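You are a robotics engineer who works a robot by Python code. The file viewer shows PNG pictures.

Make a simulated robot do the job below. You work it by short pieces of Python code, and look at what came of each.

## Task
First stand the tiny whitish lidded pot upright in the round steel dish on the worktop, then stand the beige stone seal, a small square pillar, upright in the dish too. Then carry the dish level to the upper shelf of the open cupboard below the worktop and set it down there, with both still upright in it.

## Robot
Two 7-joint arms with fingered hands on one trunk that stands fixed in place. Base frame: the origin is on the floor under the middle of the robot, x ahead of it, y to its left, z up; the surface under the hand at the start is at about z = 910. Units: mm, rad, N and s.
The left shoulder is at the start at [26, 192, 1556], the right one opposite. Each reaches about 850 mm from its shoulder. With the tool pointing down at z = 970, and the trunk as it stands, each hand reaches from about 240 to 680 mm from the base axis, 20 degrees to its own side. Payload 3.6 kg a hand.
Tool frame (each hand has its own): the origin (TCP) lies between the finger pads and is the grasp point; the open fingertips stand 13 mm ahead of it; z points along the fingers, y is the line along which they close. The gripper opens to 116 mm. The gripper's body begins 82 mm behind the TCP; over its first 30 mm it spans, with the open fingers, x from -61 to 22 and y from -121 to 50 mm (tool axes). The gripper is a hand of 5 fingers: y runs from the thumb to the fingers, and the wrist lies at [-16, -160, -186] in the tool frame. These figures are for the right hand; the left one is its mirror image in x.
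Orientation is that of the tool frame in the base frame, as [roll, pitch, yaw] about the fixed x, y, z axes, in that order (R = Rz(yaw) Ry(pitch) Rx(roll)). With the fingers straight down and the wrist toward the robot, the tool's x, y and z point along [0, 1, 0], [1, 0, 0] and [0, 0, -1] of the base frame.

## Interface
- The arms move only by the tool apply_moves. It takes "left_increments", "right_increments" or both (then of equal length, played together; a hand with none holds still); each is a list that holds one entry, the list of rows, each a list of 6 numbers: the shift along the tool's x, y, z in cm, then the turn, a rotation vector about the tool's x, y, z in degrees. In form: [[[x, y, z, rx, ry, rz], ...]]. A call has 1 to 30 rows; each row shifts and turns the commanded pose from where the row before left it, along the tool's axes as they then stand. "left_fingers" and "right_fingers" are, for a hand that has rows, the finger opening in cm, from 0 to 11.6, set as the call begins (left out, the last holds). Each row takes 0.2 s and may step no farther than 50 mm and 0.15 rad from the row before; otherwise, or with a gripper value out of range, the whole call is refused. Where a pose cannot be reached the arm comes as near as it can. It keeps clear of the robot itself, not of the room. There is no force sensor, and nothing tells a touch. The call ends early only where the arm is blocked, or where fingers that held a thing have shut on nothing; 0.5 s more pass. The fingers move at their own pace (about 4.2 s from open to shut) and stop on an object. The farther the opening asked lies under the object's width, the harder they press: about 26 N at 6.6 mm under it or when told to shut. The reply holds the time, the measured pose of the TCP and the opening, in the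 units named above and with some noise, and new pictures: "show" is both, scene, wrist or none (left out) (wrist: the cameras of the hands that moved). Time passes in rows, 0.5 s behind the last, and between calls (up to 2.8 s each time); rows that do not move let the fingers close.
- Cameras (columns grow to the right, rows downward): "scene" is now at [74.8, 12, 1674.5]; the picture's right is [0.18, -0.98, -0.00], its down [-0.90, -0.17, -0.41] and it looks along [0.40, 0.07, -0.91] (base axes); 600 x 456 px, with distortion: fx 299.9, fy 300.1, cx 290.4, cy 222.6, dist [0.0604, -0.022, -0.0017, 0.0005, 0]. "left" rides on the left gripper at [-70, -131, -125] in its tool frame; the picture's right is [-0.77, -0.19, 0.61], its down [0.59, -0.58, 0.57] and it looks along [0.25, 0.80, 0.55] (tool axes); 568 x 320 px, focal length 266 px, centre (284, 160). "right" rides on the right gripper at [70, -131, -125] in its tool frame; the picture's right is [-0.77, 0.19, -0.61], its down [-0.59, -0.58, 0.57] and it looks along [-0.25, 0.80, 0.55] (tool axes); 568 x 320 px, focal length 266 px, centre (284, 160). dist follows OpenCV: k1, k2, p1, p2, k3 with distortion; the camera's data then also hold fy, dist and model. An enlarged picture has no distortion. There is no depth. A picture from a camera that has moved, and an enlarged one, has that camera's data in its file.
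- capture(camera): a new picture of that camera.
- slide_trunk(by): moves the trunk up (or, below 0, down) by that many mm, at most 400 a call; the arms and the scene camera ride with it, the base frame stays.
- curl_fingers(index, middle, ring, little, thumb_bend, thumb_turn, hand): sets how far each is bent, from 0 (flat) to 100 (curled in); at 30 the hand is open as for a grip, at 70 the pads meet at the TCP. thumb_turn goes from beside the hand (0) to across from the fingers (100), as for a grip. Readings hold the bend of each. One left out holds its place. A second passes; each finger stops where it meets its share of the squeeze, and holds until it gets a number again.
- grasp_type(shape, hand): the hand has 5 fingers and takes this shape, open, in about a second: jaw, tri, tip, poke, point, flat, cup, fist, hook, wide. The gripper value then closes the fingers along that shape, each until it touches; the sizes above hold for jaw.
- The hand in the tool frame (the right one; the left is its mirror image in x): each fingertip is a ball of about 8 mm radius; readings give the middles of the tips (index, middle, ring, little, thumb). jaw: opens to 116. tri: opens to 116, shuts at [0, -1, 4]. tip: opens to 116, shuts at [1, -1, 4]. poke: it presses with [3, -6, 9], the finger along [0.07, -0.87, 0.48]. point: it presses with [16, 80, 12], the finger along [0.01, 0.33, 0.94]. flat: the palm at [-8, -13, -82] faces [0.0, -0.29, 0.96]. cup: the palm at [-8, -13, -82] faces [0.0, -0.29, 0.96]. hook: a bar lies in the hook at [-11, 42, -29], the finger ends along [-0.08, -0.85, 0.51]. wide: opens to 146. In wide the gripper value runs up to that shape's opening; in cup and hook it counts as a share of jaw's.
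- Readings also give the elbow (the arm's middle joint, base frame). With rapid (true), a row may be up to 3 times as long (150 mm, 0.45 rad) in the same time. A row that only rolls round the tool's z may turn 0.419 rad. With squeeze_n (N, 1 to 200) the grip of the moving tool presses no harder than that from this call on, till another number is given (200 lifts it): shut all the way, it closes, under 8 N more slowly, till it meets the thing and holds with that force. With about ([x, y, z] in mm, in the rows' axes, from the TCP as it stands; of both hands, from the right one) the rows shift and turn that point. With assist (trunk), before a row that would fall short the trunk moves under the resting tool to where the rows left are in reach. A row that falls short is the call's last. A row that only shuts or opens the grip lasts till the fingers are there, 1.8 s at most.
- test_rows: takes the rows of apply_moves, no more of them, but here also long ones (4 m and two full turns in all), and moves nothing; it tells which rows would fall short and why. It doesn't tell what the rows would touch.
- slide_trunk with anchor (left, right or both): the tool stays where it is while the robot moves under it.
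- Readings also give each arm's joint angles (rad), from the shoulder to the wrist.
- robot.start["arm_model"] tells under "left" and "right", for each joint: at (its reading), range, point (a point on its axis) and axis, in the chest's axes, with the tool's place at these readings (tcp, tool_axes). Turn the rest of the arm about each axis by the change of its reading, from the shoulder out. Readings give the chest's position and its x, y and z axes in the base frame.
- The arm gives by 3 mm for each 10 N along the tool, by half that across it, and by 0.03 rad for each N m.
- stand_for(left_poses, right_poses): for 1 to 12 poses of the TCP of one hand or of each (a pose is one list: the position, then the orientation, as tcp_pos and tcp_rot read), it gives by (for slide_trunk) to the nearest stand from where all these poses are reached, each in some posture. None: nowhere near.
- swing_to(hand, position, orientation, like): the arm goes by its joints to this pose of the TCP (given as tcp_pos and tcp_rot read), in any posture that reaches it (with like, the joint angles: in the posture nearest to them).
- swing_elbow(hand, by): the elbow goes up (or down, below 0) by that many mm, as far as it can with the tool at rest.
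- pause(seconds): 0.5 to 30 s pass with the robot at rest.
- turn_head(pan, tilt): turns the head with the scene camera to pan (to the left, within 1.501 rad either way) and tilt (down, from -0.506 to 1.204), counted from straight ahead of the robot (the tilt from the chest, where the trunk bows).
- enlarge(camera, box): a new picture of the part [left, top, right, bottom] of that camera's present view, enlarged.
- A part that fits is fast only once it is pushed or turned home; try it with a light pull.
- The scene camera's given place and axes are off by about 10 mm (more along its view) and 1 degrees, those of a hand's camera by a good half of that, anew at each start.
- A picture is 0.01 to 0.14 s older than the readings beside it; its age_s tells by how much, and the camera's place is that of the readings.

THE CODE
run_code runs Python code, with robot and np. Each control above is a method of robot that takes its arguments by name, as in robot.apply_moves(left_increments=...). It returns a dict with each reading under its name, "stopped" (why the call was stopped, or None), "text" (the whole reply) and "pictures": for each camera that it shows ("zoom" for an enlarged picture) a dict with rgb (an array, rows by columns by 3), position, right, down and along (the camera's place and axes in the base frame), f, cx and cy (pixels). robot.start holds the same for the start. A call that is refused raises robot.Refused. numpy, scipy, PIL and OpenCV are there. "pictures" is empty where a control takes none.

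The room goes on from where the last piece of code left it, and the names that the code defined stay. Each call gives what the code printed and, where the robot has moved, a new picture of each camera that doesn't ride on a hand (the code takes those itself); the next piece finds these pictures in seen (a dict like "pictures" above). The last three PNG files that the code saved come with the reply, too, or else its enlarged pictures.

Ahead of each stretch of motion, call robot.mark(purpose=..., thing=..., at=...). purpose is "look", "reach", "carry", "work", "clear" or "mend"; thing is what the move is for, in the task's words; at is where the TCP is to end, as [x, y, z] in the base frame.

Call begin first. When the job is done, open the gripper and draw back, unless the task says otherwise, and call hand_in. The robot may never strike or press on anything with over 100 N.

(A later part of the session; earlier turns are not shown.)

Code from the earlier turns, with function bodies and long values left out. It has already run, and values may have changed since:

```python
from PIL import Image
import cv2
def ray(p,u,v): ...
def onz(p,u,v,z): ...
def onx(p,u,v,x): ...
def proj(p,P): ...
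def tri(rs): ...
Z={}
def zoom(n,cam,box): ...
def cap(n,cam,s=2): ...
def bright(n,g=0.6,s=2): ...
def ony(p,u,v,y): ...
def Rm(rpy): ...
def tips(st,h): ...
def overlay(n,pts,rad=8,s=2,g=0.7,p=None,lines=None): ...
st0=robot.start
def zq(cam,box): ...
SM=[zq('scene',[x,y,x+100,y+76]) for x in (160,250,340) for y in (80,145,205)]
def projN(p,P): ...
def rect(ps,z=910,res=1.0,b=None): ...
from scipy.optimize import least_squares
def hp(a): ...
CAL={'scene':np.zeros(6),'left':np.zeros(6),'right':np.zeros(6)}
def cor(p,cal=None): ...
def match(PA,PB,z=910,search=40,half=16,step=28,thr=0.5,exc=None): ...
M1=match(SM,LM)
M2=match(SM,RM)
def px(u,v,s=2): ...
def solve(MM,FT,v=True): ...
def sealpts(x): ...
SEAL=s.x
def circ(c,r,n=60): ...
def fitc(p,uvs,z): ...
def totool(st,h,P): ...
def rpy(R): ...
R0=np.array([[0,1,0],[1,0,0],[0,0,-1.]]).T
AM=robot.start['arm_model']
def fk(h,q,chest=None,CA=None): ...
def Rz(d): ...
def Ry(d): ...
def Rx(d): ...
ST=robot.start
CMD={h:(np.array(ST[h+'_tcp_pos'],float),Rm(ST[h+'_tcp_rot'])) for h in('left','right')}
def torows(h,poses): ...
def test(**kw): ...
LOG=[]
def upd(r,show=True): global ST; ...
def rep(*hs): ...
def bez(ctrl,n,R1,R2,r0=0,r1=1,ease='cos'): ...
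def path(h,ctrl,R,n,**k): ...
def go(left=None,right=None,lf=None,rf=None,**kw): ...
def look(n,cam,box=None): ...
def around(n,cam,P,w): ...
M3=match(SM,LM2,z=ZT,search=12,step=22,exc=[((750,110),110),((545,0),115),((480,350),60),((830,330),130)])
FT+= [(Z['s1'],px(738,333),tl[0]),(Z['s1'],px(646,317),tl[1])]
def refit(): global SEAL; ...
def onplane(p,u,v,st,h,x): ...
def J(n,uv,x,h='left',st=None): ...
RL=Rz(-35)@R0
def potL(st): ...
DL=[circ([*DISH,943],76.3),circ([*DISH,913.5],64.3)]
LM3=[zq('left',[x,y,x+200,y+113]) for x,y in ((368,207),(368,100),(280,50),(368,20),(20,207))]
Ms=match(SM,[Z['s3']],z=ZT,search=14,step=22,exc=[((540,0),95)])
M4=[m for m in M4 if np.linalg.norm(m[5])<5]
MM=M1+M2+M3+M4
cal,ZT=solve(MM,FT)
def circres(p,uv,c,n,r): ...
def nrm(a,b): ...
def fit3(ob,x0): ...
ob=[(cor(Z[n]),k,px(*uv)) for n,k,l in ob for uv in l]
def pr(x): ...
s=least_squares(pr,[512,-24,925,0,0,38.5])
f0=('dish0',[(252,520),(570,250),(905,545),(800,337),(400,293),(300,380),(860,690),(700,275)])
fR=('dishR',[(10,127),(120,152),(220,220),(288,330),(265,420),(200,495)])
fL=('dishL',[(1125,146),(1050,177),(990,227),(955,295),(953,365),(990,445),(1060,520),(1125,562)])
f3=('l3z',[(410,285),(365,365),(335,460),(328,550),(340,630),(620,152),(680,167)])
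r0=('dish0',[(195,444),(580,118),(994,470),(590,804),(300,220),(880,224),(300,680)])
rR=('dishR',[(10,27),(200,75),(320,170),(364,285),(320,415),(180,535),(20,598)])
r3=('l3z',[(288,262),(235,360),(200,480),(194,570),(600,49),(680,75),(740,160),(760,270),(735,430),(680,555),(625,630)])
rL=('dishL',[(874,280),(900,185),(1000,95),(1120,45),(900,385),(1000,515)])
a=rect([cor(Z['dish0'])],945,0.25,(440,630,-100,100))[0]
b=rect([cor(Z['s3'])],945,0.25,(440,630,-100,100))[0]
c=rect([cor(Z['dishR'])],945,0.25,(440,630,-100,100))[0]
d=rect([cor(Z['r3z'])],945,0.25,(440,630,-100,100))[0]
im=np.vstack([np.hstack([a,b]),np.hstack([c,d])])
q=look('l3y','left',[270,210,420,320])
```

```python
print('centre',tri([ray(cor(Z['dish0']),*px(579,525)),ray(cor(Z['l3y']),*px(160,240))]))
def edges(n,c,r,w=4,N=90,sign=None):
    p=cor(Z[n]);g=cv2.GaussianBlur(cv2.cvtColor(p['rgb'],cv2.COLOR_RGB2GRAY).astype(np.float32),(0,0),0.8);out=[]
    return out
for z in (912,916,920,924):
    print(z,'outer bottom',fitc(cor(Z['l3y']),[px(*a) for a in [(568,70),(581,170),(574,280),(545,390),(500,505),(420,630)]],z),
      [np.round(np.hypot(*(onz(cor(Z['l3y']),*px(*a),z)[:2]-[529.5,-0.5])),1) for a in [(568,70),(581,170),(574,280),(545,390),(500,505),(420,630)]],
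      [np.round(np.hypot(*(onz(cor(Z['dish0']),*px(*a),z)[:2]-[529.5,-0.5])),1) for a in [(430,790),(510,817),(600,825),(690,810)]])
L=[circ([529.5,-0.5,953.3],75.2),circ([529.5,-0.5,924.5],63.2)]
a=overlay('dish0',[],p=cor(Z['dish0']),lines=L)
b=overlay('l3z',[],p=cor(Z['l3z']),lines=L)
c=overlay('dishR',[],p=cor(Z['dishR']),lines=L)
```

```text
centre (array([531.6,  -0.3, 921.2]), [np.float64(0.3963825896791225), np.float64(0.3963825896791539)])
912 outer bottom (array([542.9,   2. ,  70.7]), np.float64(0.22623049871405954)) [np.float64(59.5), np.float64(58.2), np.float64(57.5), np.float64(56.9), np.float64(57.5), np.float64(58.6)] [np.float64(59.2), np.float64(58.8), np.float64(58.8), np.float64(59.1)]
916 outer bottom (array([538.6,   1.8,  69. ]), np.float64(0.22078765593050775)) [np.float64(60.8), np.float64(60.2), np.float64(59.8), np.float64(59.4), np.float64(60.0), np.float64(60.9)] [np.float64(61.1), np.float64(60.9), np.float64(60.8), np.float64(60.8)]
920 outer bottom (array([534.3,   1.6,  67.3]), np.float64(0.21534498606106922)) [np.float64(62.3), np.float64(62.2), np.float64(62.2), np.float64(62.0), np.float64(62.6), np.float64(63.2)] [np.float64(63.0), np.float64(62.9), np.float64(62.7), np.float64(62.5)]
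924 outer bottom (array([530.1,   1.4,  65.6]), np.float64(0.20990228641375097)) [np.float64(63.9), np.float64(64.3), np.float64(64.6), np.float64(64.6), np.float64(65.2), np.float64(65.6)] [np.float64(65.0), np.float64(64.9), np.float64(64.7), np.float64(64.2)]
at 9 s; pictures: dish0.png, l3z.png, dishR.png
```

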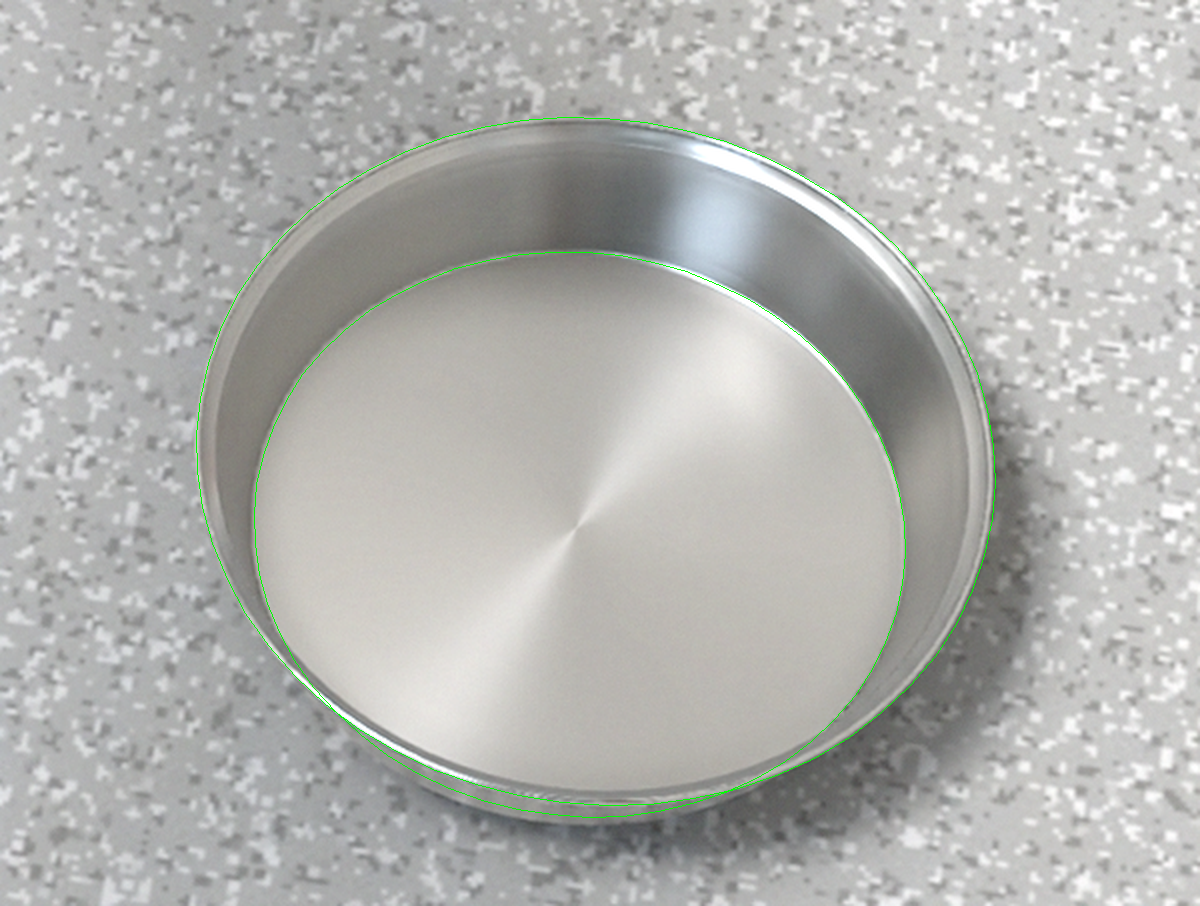

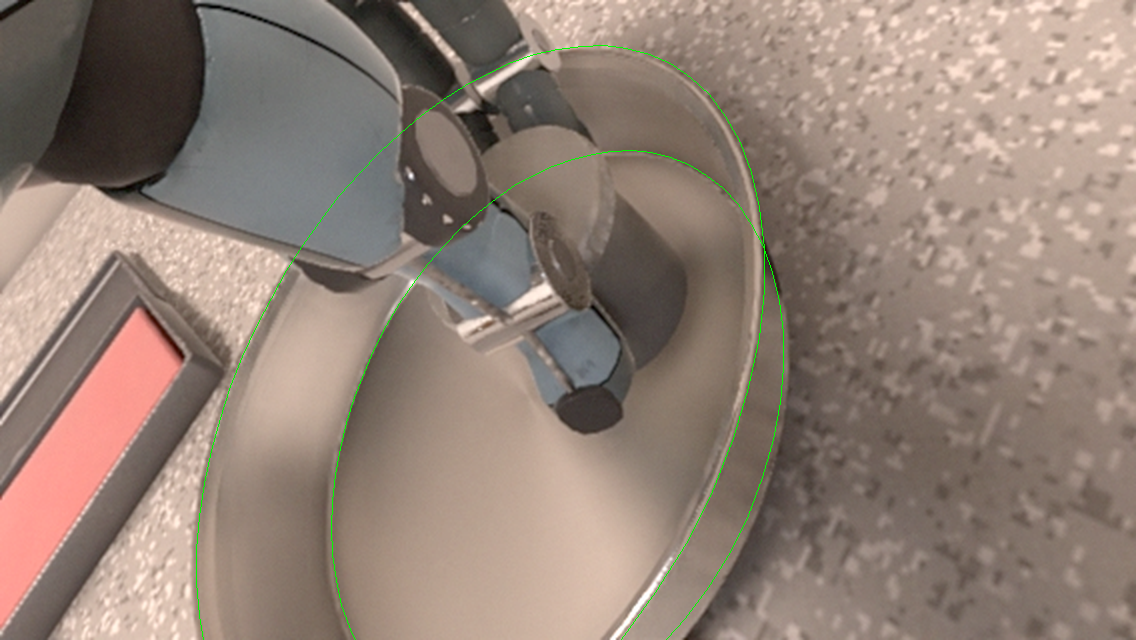

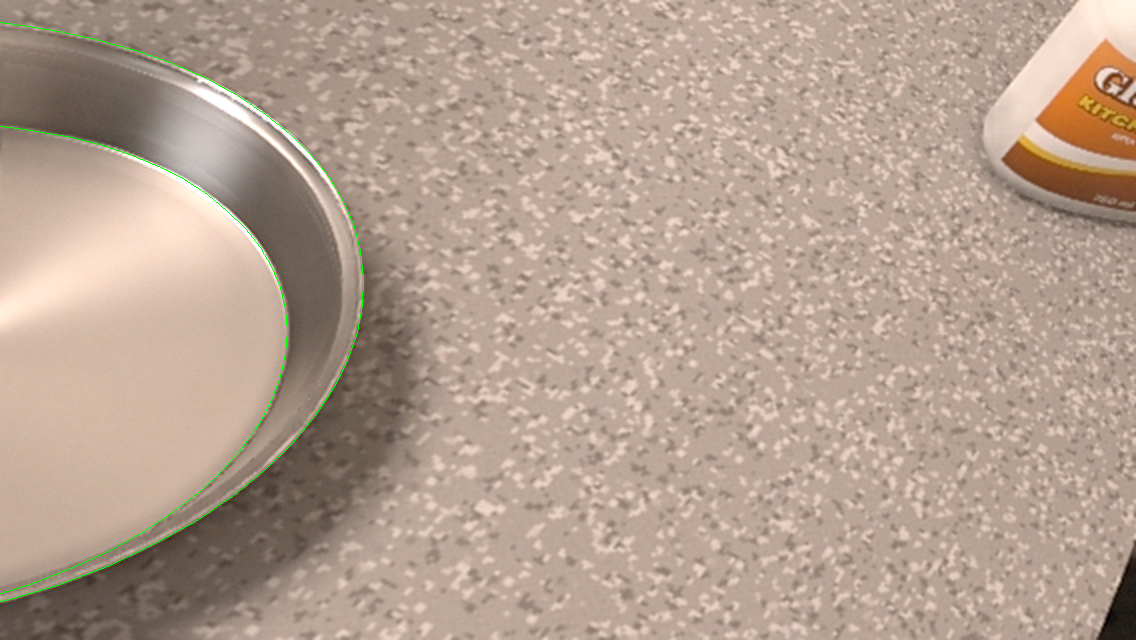

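```python
DISH=np.array([529.5,-0.5]);ZF=924.5;ZR=953.3
def swivel(h,q):
    P,R,pts,_=fk(h,q);S,E,W=pts[1],pts[3],pts[5];a=(W-S)/np.linalg.norm(W-S);e=E-S-a*((E-S)@a)
    d=np.array([0,0,-1.]);d=d-a*(d@a);d/=np.linalg.norm(d);o=np.cross(a,d)*(1 if h=='left' else -1)
    return np.degrees(np.arctan2(e@o,e@d)),np.linalg.norm(e),np.linalg.norm(W-S)
def jac(h,q):
    P,R,pts,axs=fk(h,q);return np.vstack([np.cross(axs,P-pts).T/1000,axs.T])
for h,st in [('right',st0),('left',st0)]+[('left',l) for l in LOG]:
    q=np.array(st[h+'_joint angles']);n=np.linalg.svd(jac(h,q))[2][-1]
    print(h,np.round(swivel(h,q),1),list(q),list(np.round(n,2)),fk(h,q,np.array(st['chest position']))[0]-st[h+'_tcp_pos'])
def ik(h,P,R,q0,chest,CA=None,sw=None):
    lo,hi=np.array(AM[h]['range']).T
    def f(q):
        p,r,pts,_=fk(h,q,chest,CA)
        e=list((p-P))+list(300*cv2.Rodrigues(r@R.T)[0].ravel())
        return e+([0.3*(swivel(h,q)[0]-sw)] if sw is not None else [])+list(0.5*(q-q0))
    s=least_squares(f,np.clip(q0,lo+1e-3,hi-1e-3),bounds=(lo,hi));return s.x,np.linalg.norm(s.fun[:6]),fk(h,s.x,chest,CA)[2]
def hcam(h,P,R):
    s=1 if h=='right' else -1
    return dict(position=P+R@[70*s,-131,-125],right=R@[-.77,.19*s,-.61*s],down=R@[-.59*s,-.58,.57],along=R@[-.25*s,.8,.55],f=266,cx=284,cy=160)
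ql=np.array(st0['left_joint angles'])
for P,yaw,pit in [([560,300,1150],-35,15),([600,270,1170],-45,20),([600,300,1150],-50,20),([560,300,1130],-45,25),([600,280,1120],-50,25)]:
    R=Rz(yaw)@Ry(-pit)@R0;P=np.array(P,float);c=hcam('left',P,R);uv=projN(c,circ([*DISH,ZR],76))[0]
    print(P,yaw,pit,'cam',c['position'],uv.min(0),uv.max(0))
    for ch,b in (([0,0,1555],0),([0,0,1300],0),([70,0,1005],10)):
        q,e,pts=ik('left',P,R,ql,np.array(ch),Ry(b),35);print('   ',list(np.round(q,2)),round(e,1),pts[3],pts[5])
```

```text
right [ 32.  238.  368.4] [np.float64(0.18), np.float64(0.483), np.float64(-0.141), np.float64(2.023), np.float64(0.257), np.float64(-1.286), np.float64(0.384)] [np.float64(0.08), np.float64(0.59), np.float64(-0.43), np.float64(0.01), np.float64(0.17), np.float64(0.16), np.float64(0.64)] [1.  2.4 1. ]
left [ 31.9 222.2 406.6] [np.float64(0.314), np.float64(0.466), np.float64(-0.188), np.float64(1.857), np.float64(0.248), np.float64(-1.25), np.float64(0.4)] [np.float64(0.1), np.float64(0.55), np.float64(-0.48), np.float64(0.01), np.float64(0.21), np.float64(0.15), np.float64(0.62)] [-1.9 -0.4  0.1]
left [ 55.6 138.2 535.7] [np.float64(0.038), np.float64(0.55), np.float64(-0.281), np.float64(1.148), np.float64(0.574), np.float64(-0.265), np.float64(0.044)] [np.float64(0.06), np.float64(0.22), np.float64(-0.39), np.float64(0.0), np.float64(-0.4), np.float64(0.13), np.float64(0.79)] [0.2 0.1 0.8]
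left [ 55.3 136.6 537.4] [np.float64(0.045), np.float64(0.545), np.float64(-0.284), np.float64(1.136), np.float64(0.574), np.float64(-0.264), np.float64(0.042)] [np.float64(0.06), np.float64(0.22), np.float64(-0.39), np.float64(0.0), np.float64(-0.4), np.float64(0.13), np.float64(0.79)] [-0.5  1.4 -0.9]
left [ 30.9 110.8 560.7] [np.float64(0.396), np.float64(0.141), np.float64(-0.663), np.float64(0.948), np.float64(0.48), np.float64(-0.347), np.float64(-0.124)] [np.float64(0.16), np.float64(0.22), np.float64(-0.53), np.float64(0.01), np.float64(-0.18), np.float64(0.14), np.float64(0.77)] [ 0.6 -0.4  0. ]
[ 560.  300. 1150.] -35 15 cam [ 389.7  333.8 1236.8] [475.6  83.2] [656.  171.4]
    [np.float64(0.24), np.float64(0.56), np.float64(0.13), np.float64(1.25), np.float64(1.46), np.float64(-0.92), np.float64(-1.15)] 0.0 [ 123.5  357.2 1308.2] [ 403.1  429.6 1288.5]
    [np.float64(0.42), np.float64(0.82), np.float64(0.25), np.float64(1.68), np.float64(1.35), np.float64(-1.25), np.float64(-0.48)] 0.0 [ 162.6  415.4 1128. ] [ 403.1  429.6 1288.5]
    [np.float64(1.16), np.float64(1.45), np.float64(0.06), np.float64(1.54), np.float64(1.78), np.float64(-1.46), np.float64(-0.1)] 0.0 [ 245.7  468.6 1048.6] [ 403.1  429.6 1288.5]
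[ 600.  270. 1170.] -45 20 cam [ 433.2  337.8 1242.7] [483.1 121. ] [669.5 211.8]
    [np.float64(0.46), np.float64(0.58), np.float64(0.04), np.float64(0.94), np.float64(1.7), np.float64(-1.03), np.float64(-1.43)] 0.0 [ 186.3  351.9 1338.6] [ 460.   432.9 1290.3]
    [np.float64(0.6), np.float64(0.82), np.float64(0.13), np.float64(1.42), np.float64(1.55), np.float64(-1.23), np.float64(-0.71)] 0.0 [ 206.1  404.3 1154.2] [ 460.   432.9 1290.3]
    [np.float64(1.37), np.float64(1.34), np.float64(-0.13), np.float64(1.33), np.float64(1.87), np.float64(-1.42), np.float64(-0.32)] 0.0 [ 285.7  444.3 1059.4] [ 460.   432.9 1290.3]
[ 600.  300. 1150.] -50 20 cam [ 439.8  382.1 1222.7] [461.7  99.5] [616.4 178.3]
    [np.float64(0.68), np.float64(0.62), np.float64(0.02), np.float64(0.4), np.float64(1.83), np.float64(-1.22), np.float64(-1.8)] 0.0 [ 242.1  347.1 1386.4] [ 474.7  474.4 1270.3]
    [np.float64(0.64), np.float64(0.85), np.float64(0.13), np.float64(1.21), np.float64(1.67), np.float64(-1.32), np.float64(-0.95)] 0.0 [ 213.1  406.9 1166.5] [ 474.7  474.5 1270.3]
    [np.float64(1.34), np.float64(1.35), np.float64(-0.14), np.float64(1.19), np.float64(1.98), np.float64(-1.48), np.float64(-0.51)] 0.0 [ 282.4  447.  1055.6] [ 474.7  474.5 1270.3]
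[ 560.  300. 1130.] -45 25 cam [ 389.2  371.8 1187.9] [457.5 105.4] [610.8 183.3]
    [np.float64(0.38), np.float64(0.57), np.float64(0.13), np.float64(0.79), np.float64(1.87), np.float64(-1.12), np.float64(-1.71)] 0.0 [ 165.5  354.3 1326.7] [ 413.2  469.7 1231.2]
    [np.float64(0.38), np.float64(0.79), np.float64(0.26), np.float64(1.49), np.float64(1.67), np.float64(-1.2), np.float64(-0.87)] 0.0 [ 153.7  411.4 1116.8] [ 413.1  469.7 1231.2]
    [np.float64(0.89), np.float64(1.4), np.float64(0.25), np.float64(1.54), np.float64(1.98), np.float64(-1.31), np.float64(-0.36)] 0.0 [ 231.5  477.6 1005.9] [ 413.2  469.7 1231.1]
[ 600.  280. 1120.] -50 25 cam [ 436.1  366.4 1177.9] [462.  100.1] [630.8 183.6]
    [np.float64(0.73), np.float64(0.56), np.float64(-0.04), np.float64(0.2), np.float64(2.0), np.float64(-1.23), np.float64(-2.02)] 9.2 [ 255.1  328.6 1386.9] [ 460.7  455.5 1227.3]
    [np.float64(0.55), np.float64(0.78), np.float64(0.13), np.float64(1.25), np.float64(1.73), np.float64(-1.22), np.float64(-1.03)] 0.0 [ 199.   397.5 1137.5] [ 468.5  461.9 1221.2]
    [np.float64(1.09), np.float64(1.3), np.float64(0.06), np.float64(1.39), np.float64(1.97), np.float64(-1.35), np.float64(-0.47)] 0.0 [ 273.2  456.2 1007.6] [ 468.5  461.9 1221.1]
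at 9 s; pictures: none, as the robot has not moved
```

```python
PK=np.array([555,225,1190.]);RK=Rz(-45)@Ry(-8)@R0
for ch,b in (([0,0,1555],0),([0,0,1300],0),([70,0,1005],10),([120,0,960],18)):
    q,e,pts=ik('left',PK,RK,ql,np.array(ch),Ry(b),35);print(np.round(q,2).tolist(),round(e,1),pts[3],pts[5])
P0,Rc=CMD['left'];P1=P0+[0,0,-0.5]
p=[(P1,Rc)]*4+bez([P1,P1+[0,0,130],[525,60,1170],PK],13,Rc,RK,r0=0.25)
t=test(left=p);print(t['text']);assert 'every row' in t['text']
robot.mark(purpose='clear',thing='tiny whitish lidded pot',at=PK.tolist())
go(left=p,lf=60)
DL=[circ([*DISH,ZR],75.2),circ([*DISH,ZF],63.2)]
q=around('l4','left',[530,0,940],170);overlay('l4',[],p=q,lines=DL)
q=around('s4','scene',[530,0,940],75);overlay('s4',[],p=q,lines=DL)
```

```text
[0.32, 0.57, 0.02, 1.44, 1.28, -1.09, -0.89] 0.0 [ 148.9  353.9 1317.4] [ 436.   366.9 1352.2]
[0.65, 0.82, 0.1, 1.69, 1.36, -1.45, -0.37] 0.0 [ 218.8  400.1 1163.7] [ 436.   366.9 1352.2]
[1.64, 1.31, -0.29, 1.39, 1.8, -1.64, -0.1] 0.0 [ 300.7  422.5 1102.4] [ 436.   366.9 1352.2]
[2.24, 1.58, -0.88, 1.39, 2.11, -1.54, -0.11] 0.0 [ 287.2  437.2 1114. ] [ 436.   366.9 1352.2]
every row is in reach
left fingertips at the last pose, as now bent (base frame): [[565.0, 199.0, 1189.0], [579.0, 211.0, 1189.0], [586.0, 228.0, 1193.0], [598.0, 240.0, 1210.0], [532.0, 242.0, 1182.0]]
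left t 13.7 pos [552.6, 222.9, 1190.1] err [-2.4 -2.1  0.1] [-0.2 -0.1 -0.2] w 61.7 elbow [145.1, 407.5, 1358.8] 
  q [0.347, 0.817, -0.293, 1.456, 1.532, -0.826, -0.831] bend [49.0, 49.0, 50.0, 49.0, 48.0, 100.0] 
  tips [[-8.7, 36.5, 5.2], [9.7, 38.8, 5.1], [26.9, 38.0, 0.2], [43.4, 41.1, -16.6], [0.6, -39.1, 5.1]]
chest [1.2, 0.6, 1555.0] [1.0, 0.0, 0.0]
{"left joints allow a turn about the tool's z of": [0.698, -2.793]}
at 14 s; pictures: scene, l4.png, s4.png
```

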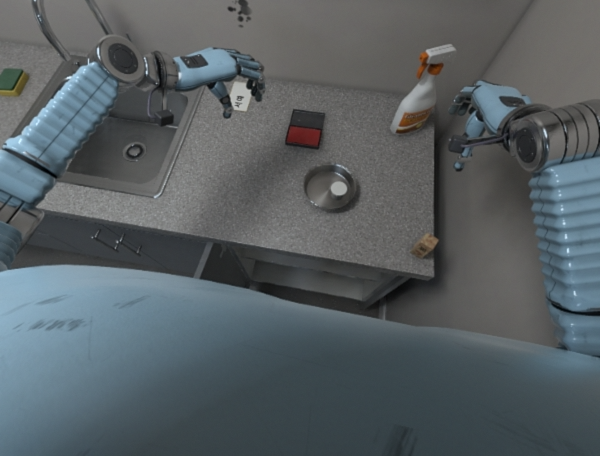

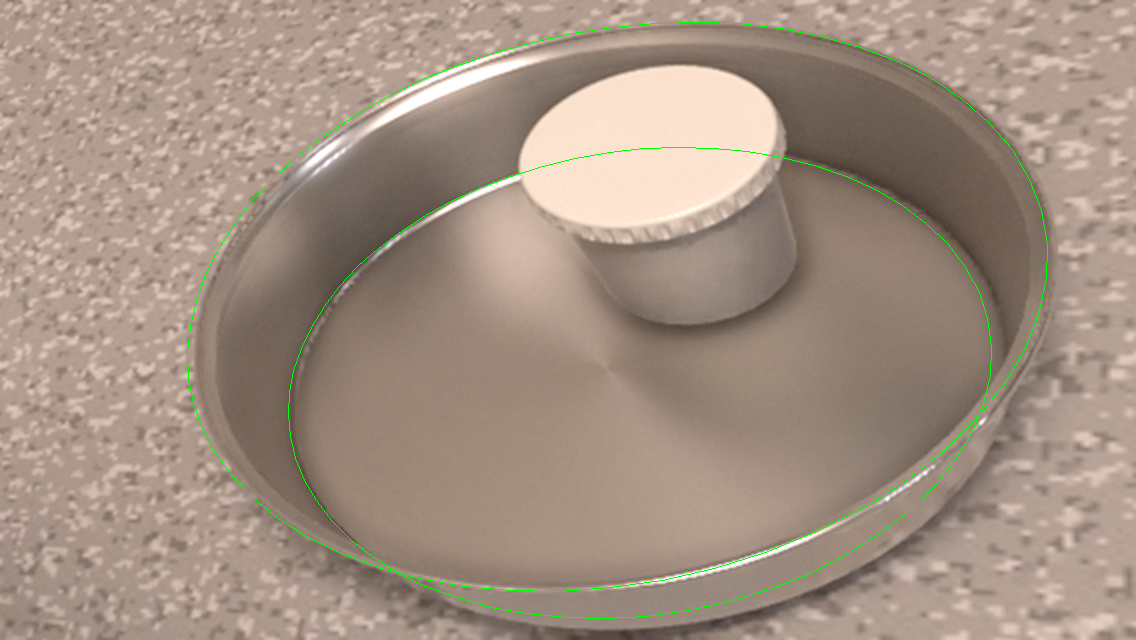

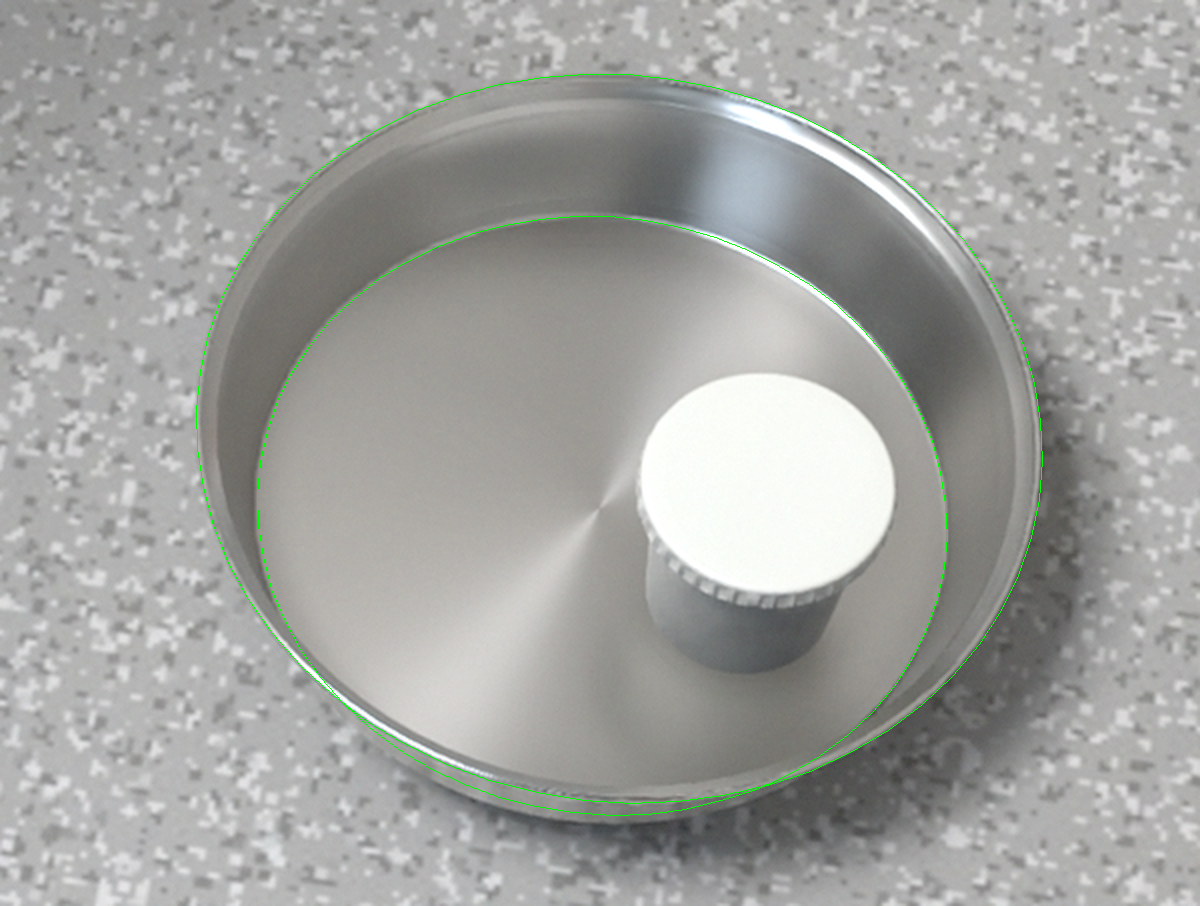

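```python
def follow(h,q,poses,chest=np.array([1,0.5,1555.2]),CA=None,W=np.ones(7),pull=0,qr=None,sub=2):
    q=np.array(q,float);out=[];CA=np.eye(3) if CA is None else CA
    for P,R in poses:
        Pc=CA.T@(P-chest);Rc=CA.T@R
        for it in range(8):
            p,r,pts,axs=fk(h,q);Jm=np.vstack([np.cross(axs,p-pts).T/1000,axs.T])
            e=np.r_[(Pc-p)/1000,cv2.Rodrigues(Rc@r.T)[0].ravel()]
            Jw=Jm*W;Jp=W[:,None]*np.linalg.pinv(Jw)
            q=q+Jp@e
            if pull and it<5:q=q+pull*(np.eye(7)-Jp@Jm)@(qr-q)
        out.append((q.copy(),fk(h,q,chest,CA)[2]))
    return out
o=np.array([-2,-1,0.]);Pl0=np.array(st0['left_tcp_pos'])
pa=bez([Pl0,[480,335,1130],[470,347,1060],[470,347,949]],15,R0,R0)
Pa=np.array([471.4,345.2,947]);Tb=np.array([513.2,-23.5,956.3])
pb=bez([Pa,Pa+[0,0,90],[480,220,1040],[Tb[0],Tb[1]+10,1050],[Tb[0],Tb[1],1040],Tb],19,R0,RL,r0=.1,r1=.85)
pc=bez([Tb,Tb+[0,0,130],[525,60,1170],PK],13,RL,RK,r0=.25)
qs=[st0['left_joint angles']]+[l['left_joint angles'] for l in LOG]
for pth,i,j in ((pa,0,1),(pb,2,3),(pc,3,4)):
    pth=[(P+o,R) for P,R in pth]
    print('real',qs[j],np.round(swivel('left',qs[j])[0],1))
    for pull,qr in ((0,None),(0.02,np.array(qs[0])),(0.02,np.mean(AM['left']['range'],1))):
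        q=follow('left',qs[i],pth,pull=pull,qr=qr)[-1][0];print('  ',pull,np.round(q,3).tolist(),np.round(swivel('left',q)[0],1))
print(fitc(cor(Z['s4']),[px(*a) for a in [(647,590),(665,635),(700,663),(745,674),(795,661),(826,630)]],ZF))
print(tri([ray(cor(Z['s4']),*px(599,509)),ray(cor(Z['l4']),*px(607,368))]))
```

```text
real [0.038, 0.55, -0.281, 1.148, 0.574, -0.265, 0.044] 55.6
   0 [0.039, 0.549, -0.281, 1.147, 0.574, -0.267, 0.043] 55.5
   0.02 [0.045, 0.569, -0.317, 1.148, 0.535, -0.255, 0.118] 57.8
   0.02 [0.055, 0.599, -0.371, 1.148, 0.465, -0.238, 0.241] 61.3
real [0.396, 0.141, -0.663, 0.948, 0.48, -0.347, -0.124] 30.9
   0 [0.392, 0.137, -0.655, 0.947, 0.483, -0.351, -0.133] 30.3
   0.02 [0.413, 0.164, -0.722, 0.948, 0.458, -0.334, -0.035] 34.8
   0.02 [0.43, 0.183, -0.773, 0.949, 0.434, -0.322, 0.045] 38.2
real [0.347, 0.817, -0.293, 1.456, 1.532, -0.826, -0.831] 57.3
   0 [0.355, 0.838, -0.328, 1.457, 1.55, -0.798, -0.821] 59.5
   0.02 [0.322, 0.71, -0.155, 1.455, 1.412, -0.939, -0.838] 47.7
   0.02 [0.37, 0.876, -0.385, 1.458, 1.595, -0.754, -0.821] 63.1
(array([516.4, -27.9,  17. ]), np.float64(0.0978658625983222))
(array([528.3,  -0.1, 924.6]), [np.float64(0.5374357855563873), np.float64(0.5374357855563265)])
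at 14 s; pictures: none, as the robot has not moved
```

```python
DISH=np.array([529.2,-0.4]);POT2=np.array([516.4,-27.9])
def pinch(beta,tilt,c,zt,r=68.0):
    R=Rz(beta)@Ry(tilt)@R0
    return np.array([c[0]+r*np.cos(np.radians(beta)),c[1]+r*np.sin(np.radians(beta)),zt]),R
def show(tag,o):
    E=np.array([a[1][3] for a in o]);Q=np.array([a[0] for a in o])
    print(tag,'elbow ymin',E[:,1].min().round(0),'end',E[-1],'wrist',o[-1][1][5],'q',np.round(Q[-1],2).tolist(),'q4',Q[:,3].min().round(2),Q[:,3].max().round(2),'maxstep',np.abs(np.diff(Q,axis=0)).max().round(2))
qr0=ST['right_joint angles'];RS=Rz(-27)@R0
for by in (-170,):
  for beta in (65,50):
    ch=np.array([1,0.5,1555.2+by]);P0=CMD['right'][0]+[0,0,by]
    G=np.array([390.5,-261,984.])
    o=follow('right',qr0,bez([P0,[420,-250,1060],[390,-261,1050],G],12,R0,RS,r1=.75),ch);show('seal',o)
    T=np.array([535.5,13.2,997.])
    o=follow('right',o[-1][0],bez([G,G+[0,0,110],[470,-100,1100],T+[0,0,130],T],18,RS,RS),ch);show('place',o)
    Pg,Rg=pinch(beta,12,DISH,936)
    o=follow('right',o[-1][0],bez([T,T+[0,0,70],Pg+[0,0,140],Pg],20,RS,Rg,r0=.15,r1=.8),ch);show('pinch',o)
    for y0,yw in ((40,85),(0,85)):
        P1,R1=pinch(yw,12,(225,y0),965)
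        o2=follow('right',o[-1][0],bez([Pg,Pg+[0,0,40],P1],20,Rg,R1),ch);show('gap %d %d'%(y0,yw),o2)
print(pinch(0,12,(0,0),0)[1]@[-16,-160,-186])
```

```text
seal elbow ymin -330.0 end [ -24.4 -287.6 1090.2] wrist [ 240.5 -202.8 1170.3] q [-0.22, 0.33, -0.22, 2.25, -0.29, -1.34, 0.77] q4 2.04 2.35 maxstep 0.08
place elbow ymin -288.0 end [ 175.3 -117.3 1120.1] wrist [ 385.5   71.4 1183.3] q [0.47, -0.15, -0.56, 1.45, -0.63, -1.54, 1.1] q4 1.45 2.37 maxstep 0.13
pinch elbow ymin -206.0 end [ 268.8 -187.6 1182.5] wrist [ 522.8  -52.4 1151.5] q [0.79, 0.14, -0.53, 0.95, 0.91, -1.04, -0.71] q4 0.95 1.66 maxstep 0.2
gap 40 85 elbow ymin -255.0 end [ 109.1 -254.8 1090.6] wrist [ 236.8  -11.1 1180.5] q [0.22, 0.29, -0.92, 2.12, 0.58, -1.39, -0.33] q4 0.95 2.12 maxstep 0.1
gap 0 85 elbow ymin -288.0 end [  93.7 -287.9 1095.6] wrist [ 236.8  -51.1 1180.5] q [0.16, 0.39, -0.85, 2.19, 0.65, -1.38, -0.39] q4 0.95 2.19 maxstep 0.1
seal elbow ymin -330.0 end [ -24.4 -287.6 1090.2] wrist [ 240.5 -202.8 1170.3] q [-0.22, 0.33, -0.22, 2.25, -0.29, -1.34, 0.77] q4 2.04 2.35 maxstep 0.08
place elbow ymin -288.0 end [ 175.3 -117.3 1120.1] wrist [ 385.5   71.4 1183.3] q [0.47, -0.15, -0.56, 1.45, -0.63, -1.54, 1.1] q4 1.45 2.37 maxstep 0.13
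pinch elbow ymin -197.0 end [ 256.3 -188.  1169.4] wrist [ 509.5  -49.  1151.5] q [0.73, 0.13, -0.49, 1.03, 0.69, -1.01, -0.39] q4 1.03 1.62 maxstep 0.16
gap 40 85 elbow ymin -253.0 end [ 107.1 -253.4 1089.7] wrist [ 236.8  -11.1 1180.5] q [0.21, 0.28, -0.91, 2.11, 0.58, -1.39, -0.34] q4 1.04 2.11 maxstep 0.09
gap 0 85 elbow ymin -287.0 end [  92.  -286.6 1094.7] wrist [ 236.8  -51.1 1180.5] q [0.16, 0.38, -0.85, 2.19, 0.65, -1.39, -0.4] q4 1.04 2.19 maxstep 0.1
[-117.8  -16.   215.2]
at 14 s; pictures: none, as the robot has not moved
```

```python
robot.mark(purpose='reach',thing='beige stone seal',at=[390,-261,983])
def sync(h):CMD[h]=(np.array(ST[h+'_tcp_pos'],float),Rm(ST[h+'_tcp_rot']))
r=upd(robot.slide_trunk(by=-170,anchor='left'));rep('left','right');print(r['trunk travel left (down, up)'])
q=look('s5','scene');overlay('s5',tips(ST,'right'),p=q,lines=DL)
```

```text
left t 16.7 pos [551.8, 222.6, 1191.8] err [-3.2 -2.4  1.8] [-0.  -0.  -0.2] w 61.7 elbow [166.9, 446.4, 1263.5] 
  q [0.503, 1.042, -0.197, 1.71, 1.546, -1.016, -0.443] bend [49.0, 49.0, 50.0, 49.0, 48.0, 100.0] 
  tips [[-8.7, 36.5, 5.2], [9.7, 38.8, 5.1], [26.9, 38.0, 0.2], [43.4, 41.1, -16.6], [0.6, -39.1, 5.1]]
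right t 16.7 pos [515.6, -219.1, 1046.2] err [   0.2    3.1 -168.9] [0. 0. 0.] w 115.8 elbow [108.3, -326.4, 1113.3] 
  q [0.176, 0.452, -0.113, 2.037, 0.244, -1.302, 0.351] bend [30.0, 30.0, 30.0, 30.0, 30.0, 98.0] 
  tips [[8.9, 65.8, 5.0], [-10.0, 66.4, 4.1], [-28.9, 66.1, -0.2], [-44.0, 66.0, -19.9], [0.6, -67.1, 4.3]]
chest [3.3, 0.2, 1386.3] [0.9999, 0.0, -0.011]
[-578.0, 185.0]
at 17 s; pictures: scene, s5.png
```

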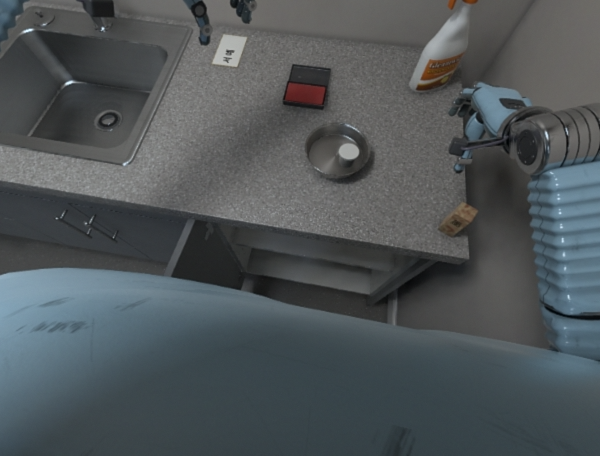

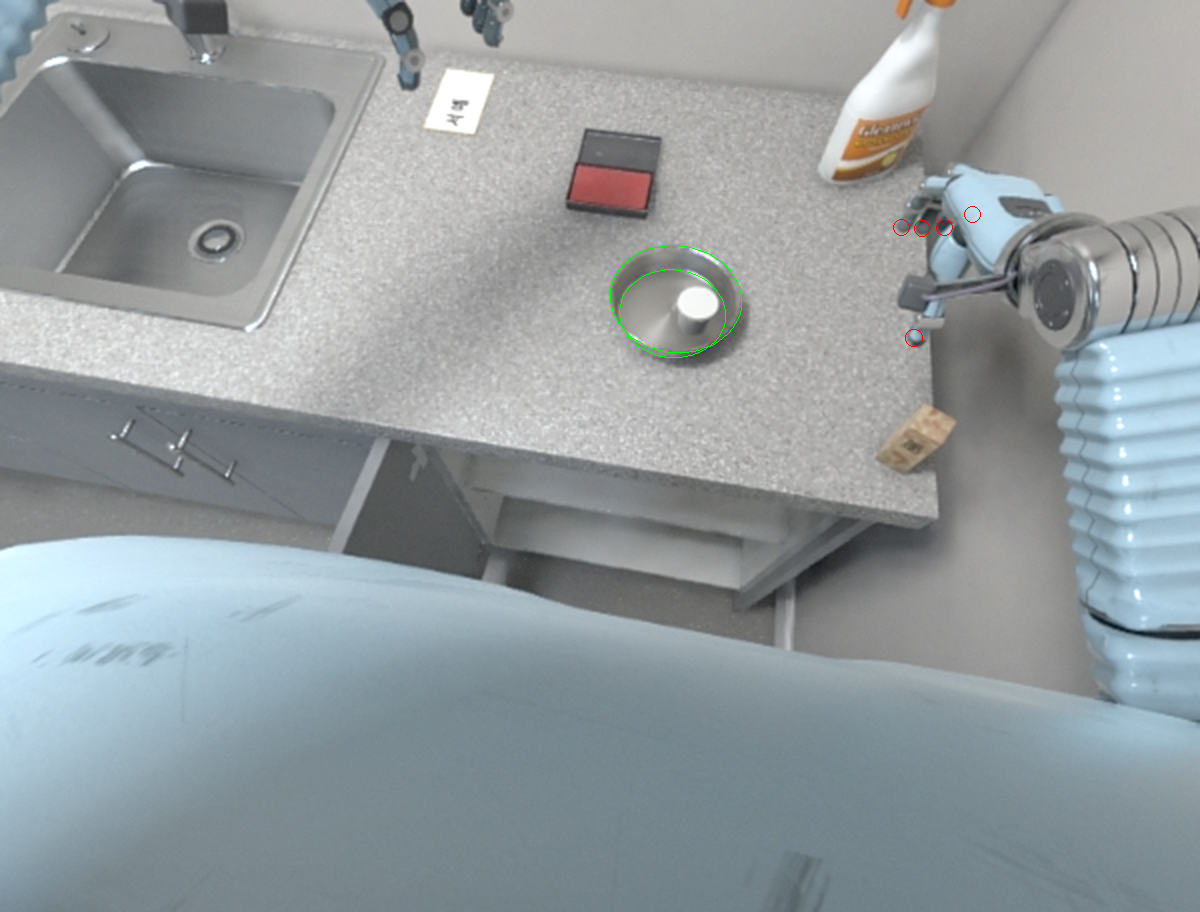

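```python
SM2=[zq('scene',[x,y,x+120,y+91]) for x in (150,255,355) for y in (35,110,175)]
RM2=[zq('right',[x,y,x+160,y+90]) for x,y in ((0,230),(90,230),(70,150),(0,90),(80,90))]
M5=[m for m in match(SM,SM2,z=ZT,search=10,step=45) if np.linalg.norm(m[5])<6]
M6=[m for m in match(SM,RM2,z=ZT,search=14,step=24) if np.linalg.norm(m[5])<10]
for M in (M5,M6):
    d=np.array([m[5] for m in M]);print(len(M),d.mean(0),d.min(0),d.max(0))
MM=M1+M2+M3+M4+M5+M6
cal,ZT=solve(MM,FT);CAL.update(cal);refit()
q=around('seal1','scene',[390,-261,950],70);sp=sealpts(SEAL)
overlay('seal1',[],p=q,lines=[[sp[0],sp[1],sp[3],sp[4],sp[5],sp[2],sp[0]],[sp[2],sp[3]]])
q=look('cup3','scene',[165,200,285,291]);overlay('cup3',[],p=q,g=.6)
q=look('cup4','scene',[345,230,475,329]);overlay('cup4',[],p=q,g=.6)
```

```text
110 [-0.4 -0.2  0. ] [-0.7 -0.4  0. ] [-0.2 -0.   0. ]
48 [-0.1  1.1  0. ] [-0.4  0.7  0. ] [0.2 1.5 0. ]
{'scene': array([ -6.33,  -5.8 , -14.63,  -0.08,  -0.67,   0.22]), 'left': array([2.08, 1.81, 2.73, 0.39, 0.6 , 0.48]), 'right': array([-6.37,  1.13, -8.2 , -0.16,  1.2 , -0.41])} 912.2173527694529
rms 0.2209428940267226 ft [-0.47  1.74  0.37  0.63  1.1   2.25 -0.55 -0.69 -1.42 -1.92 -0.65  1.68
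  0.1   0.93 -0.03  2.73 -0.68  0.1  -1.5  -0.03 -0.62  0.54 -1.08 -0.51
 -1.77 -0.6 ]
sd [0.6  0.52 0.47 0.03 0.04 0.03 0.36 0.37 0.44 0.04 0.04 0.02 0.42 0.46
 0.54 0.05 0.05 0.04 0.54]
seal [ 390.5 -260.9  -27.    31.3   78.1]
pot top 950 (array([470.2, 344. ,  22.2]), np.float64(0.3201827317222872))
pot top 953 (array([468.6, 342.7,  22.1]), np.float64(0.3188850916499746))
pot base (array([469.9, 343.8,  16.9]), np.float64(0.11730219210597781))
rim 940 (array([537.8,  -1.2,  76.5]), np.float64(0.9021287620358294))
rim 943 (array([535.9,  -1.2,  76.2]), np.float64(0.8985214416956353))
rim 946 (array([534.1,  -1.1,  75.9]), np.float64(0.894913908199527))
floor (array([536.1,  -0.7,  64.3]), np.float64(0.17824761243190324)) [536.   -0.9 913.2]
at 17 s; pictures: seal1.png, cup3.png, cup4.png
```

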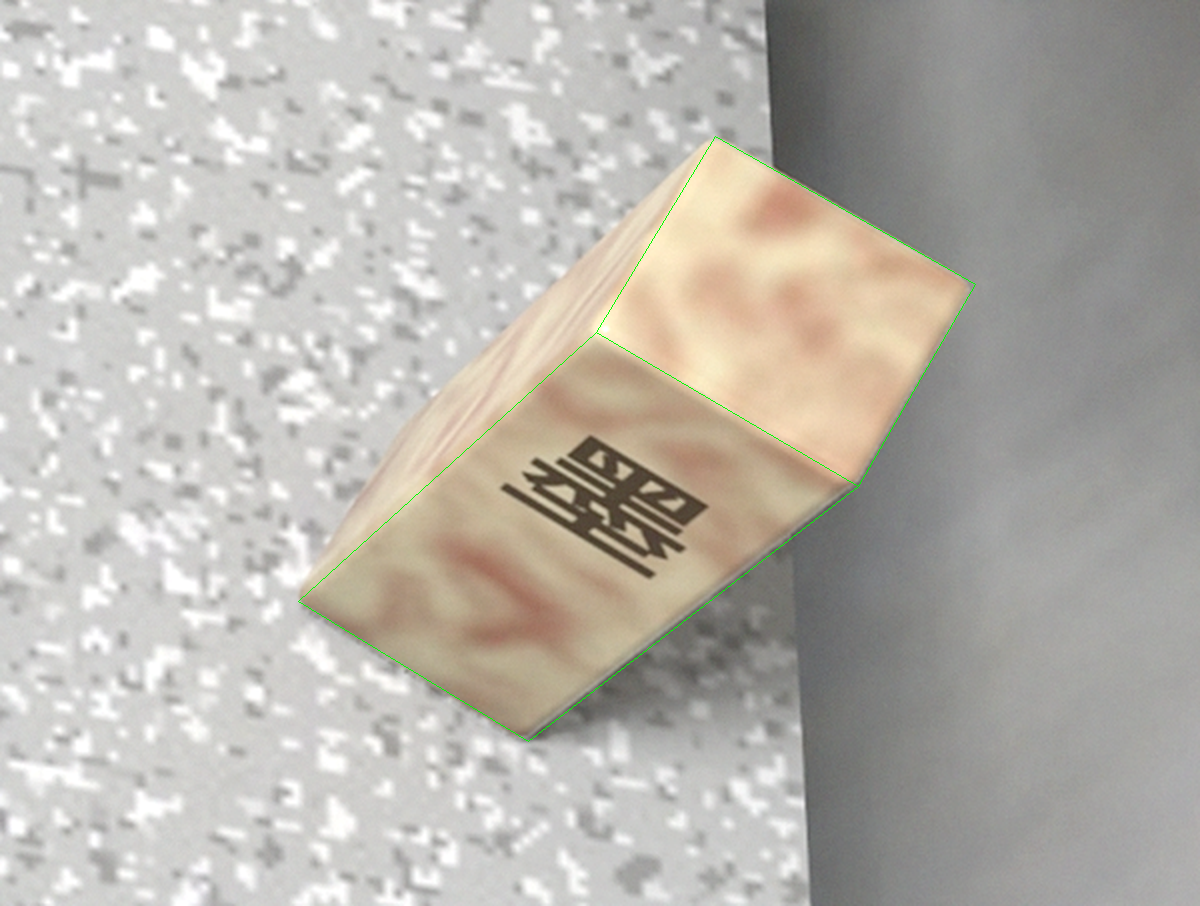

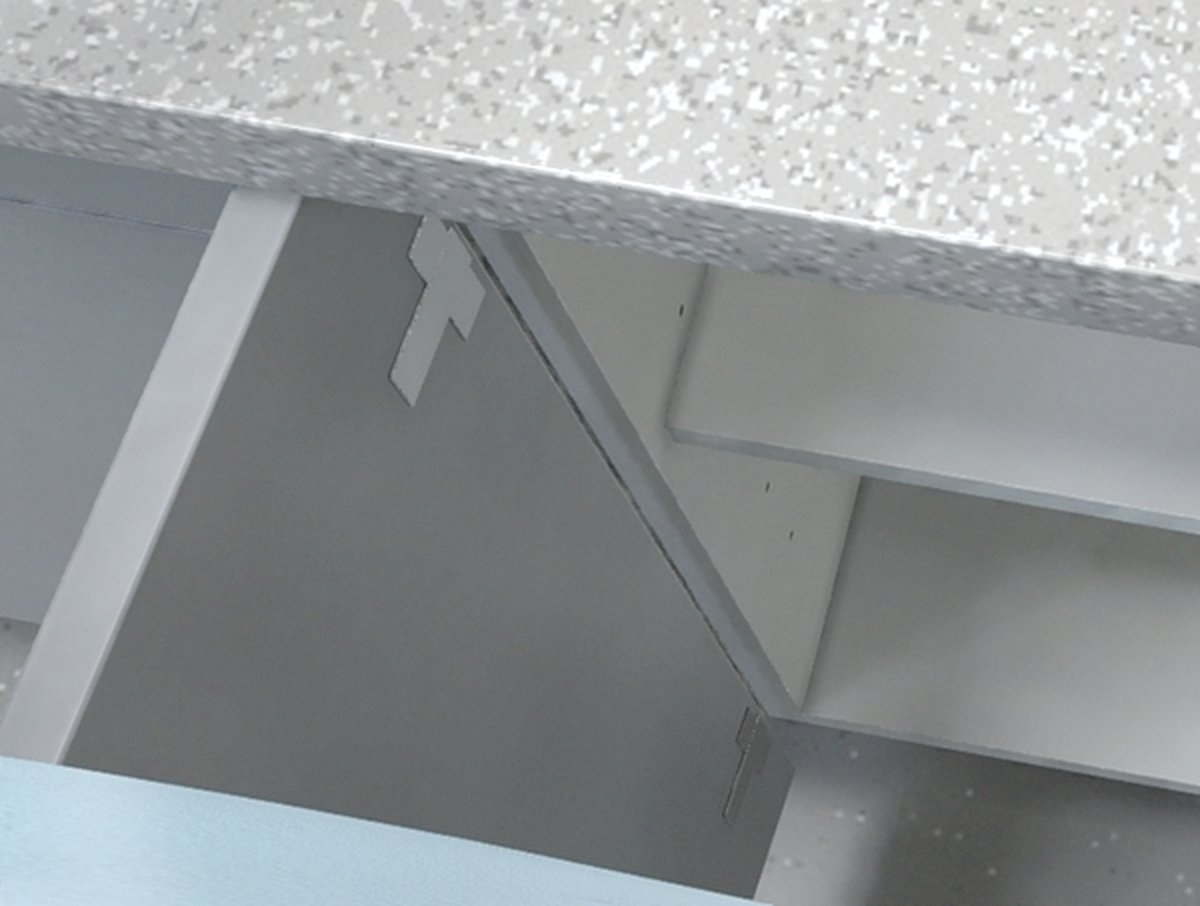

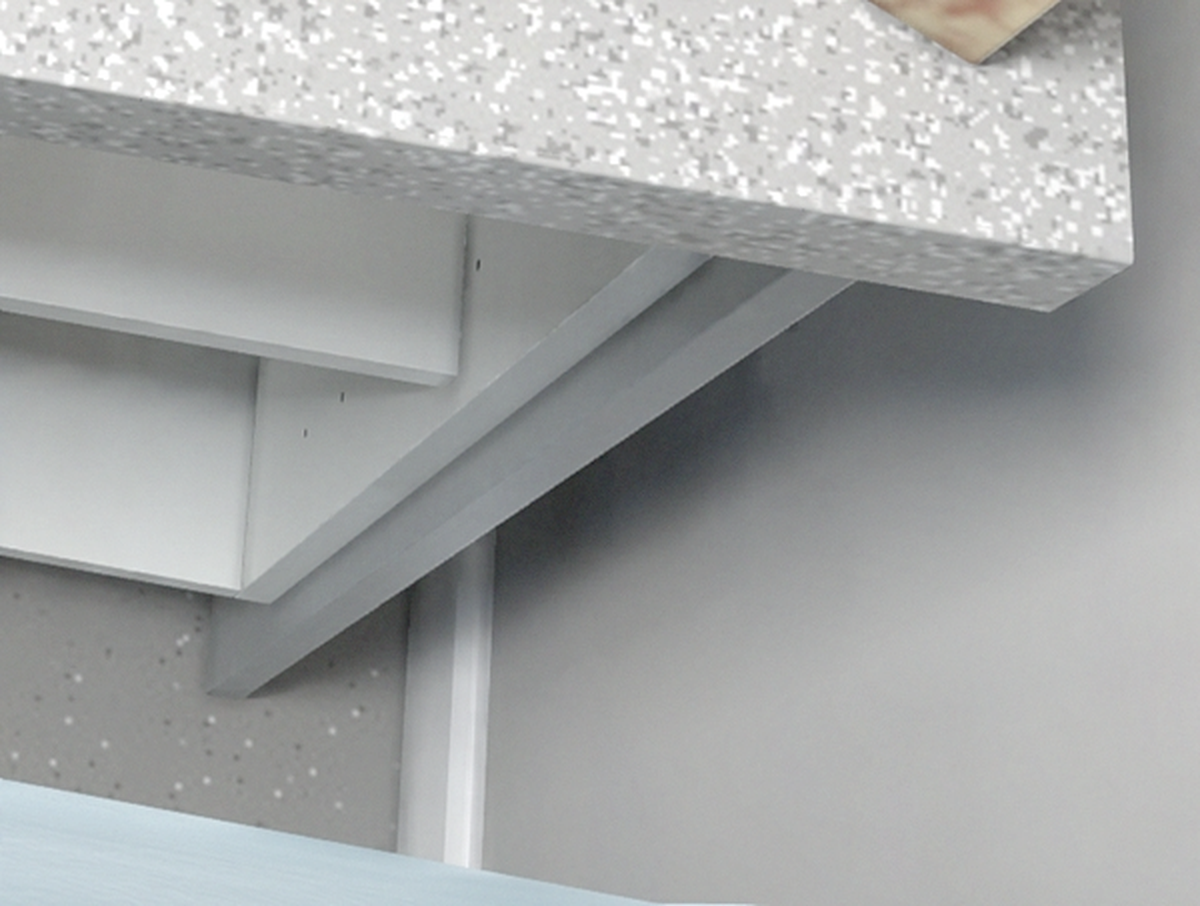

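```python
c1,c2,c3,c4=[cor(Z['cup%d'%i]) for i in (1,2,3,4)]
for n,a,b in [('shelf L',(c1,607,343),(c3,669,427)),('shelf R',(c2,500,342),(c4,457,375)),('floor L',(c1,718,597),(c3,802,716)),('floor R',(c2,303,546),(c4,242,588)),('pin L',(c1,689,382),(c3,768,487)),('pin R',(c2,398.5,352),(c4,342.5,397))]:
    print(n,*tri([ray(a[0],*px(*a[1:])),ray(b[0],*px(*b[1:]))]))
sync('left');sync('right')
def CH():return np.array(ST['chest position']),np.array(ST['chest axes']).T
def sim(h,p):
    ch,ca=CH();return follow(h,ST[h+'_joint angles'],p,ch,ca)
G=np.array([*SEAL[:2],981.])+RS@[0.3,0,0]
p=path('right',[[430,-247,1050],[G[0],G[1],1060],[G[0],G[1],1040],G],RS,12,r1=.75)
print(np.array([a for a,b in p]));show('seal',sim('right',p));t=test(right=p);print(t['text']);assert 'every row' in t['text']
go(right=p,rf=62)
def sealL(c,yaw,z0,s=31.3,h=78.1,Rr=None):
    R=Rz(yaw) if Rr is None else Rr;f=lambda a,b,z:np.array([c[0],c[1],z0])+R@[a*s/2,b*s/2,z]
    k=[(-1,1),(-1,-1),(1,-1),(1,1),(-1,1)]
    return [[f(*a,0) for a in k],[f(*a,h) for a in k]]+[[f(*a,0),f(*a,h)] for a in k[:4]]
L=sealL(SEAL[:2],SEAL[2],ZT)
q=look('r5','right');overlay('r5',tips(ST,'right'),p=q,lines=L)
q=around('s6','scene',[390,-261,970],110);overlay('s6',tips(ST,'right'),p=q,lines=L)
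```

```text
shelf L [393.  293.7 542.1] [np.float64(0.4279331859110679), np.float64(0.42793318591121055)]
shelf R [ 398.6 -260.8  523.8] [np.float64(0.10988098722209563), np.float64(0.10988098722200791)]
floor L [382.2 297.3 188.9] [np.float64(0.2859282688987048), np.float64(0.285928268898737)]
floor R [ 390.5 -265.9  159.7] [np.float64(0.2323302417994155), np.float64(0.23233024179938794)]
pin L [436.5 301.  349.7] [np.float64(0.028207357346364415), np.float64(0.0282073573465717)]
pin R [ 434.7 -261.1  353.8] [np.float64(0.14006671079192254), np.float64(0.14006671079186572)]
[[ 512.6 -220.1 1046.3]
 [ 503.8 -223.  1046.8]
 [ 489.7 -227.6 1047.6]
 [ 471.4 -233.6 1048.8]
 [ 450.1 -240.6 1050. ]
 [ 427.3 -248.2 1050.2]
 [ 405.2 -255.7 1045.2]
 [ 393.3 -259.7 1027.4]
 [ 391.  -260.5 1008.3]
 [ 390.7 -260.6  993.5]
 [ 390.6 -260.7  984.2]
 [ 390.6 -260.7  981. ]]
seal elbow ymin -321.0 end [ -28.1 -275.6 1088.3] wrist [ 240.6 -202.4 1167.3] q [-0.23, 0.29, -0.2, 2.25, -0.3, -1.31, 0.73] q4 2.05 2.38 maxstep 0.08
every row is in reach
right fingertips at the last pose, as now bent (base frame): [[454.0, -284.0, 975.0], [445.0, -301.0, 975.0], [437.0, -317.0, 980.0], [429.0, -331.0, 1000.0], [331.0, -232.0, 976.0]]
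right t 19.4 pos [390.4, -262.1, 979.4] err [-0.2 -1.4 -1.6] [-0.2 -0.3  0. ] w 62.1 elbow [-32.3, -276.0, 1089.4] 
  q [-0.236, 0.291, -0.195, 2.248, -0.309, -1.304, 0.73] bend [49.0, 49.0, 49.0, 48.0, 49.0, 100.0] 
  tips [[8.6, 38.8, 4.8], [-9.7, 37.8, 3.6], [-27.9, 39.5, -0.4], [-42.6, 42.8, -17.1], [0.6, -39.8, 5.4]]
chest [3.2, 0.1, 1385.9] [0.9999, 0.0, -0.0109]
{"right joints allow a turn about the tool's z of": [0.698, -1.047]}
at 19 s; pictures: scene, r5.png, s6.png
```

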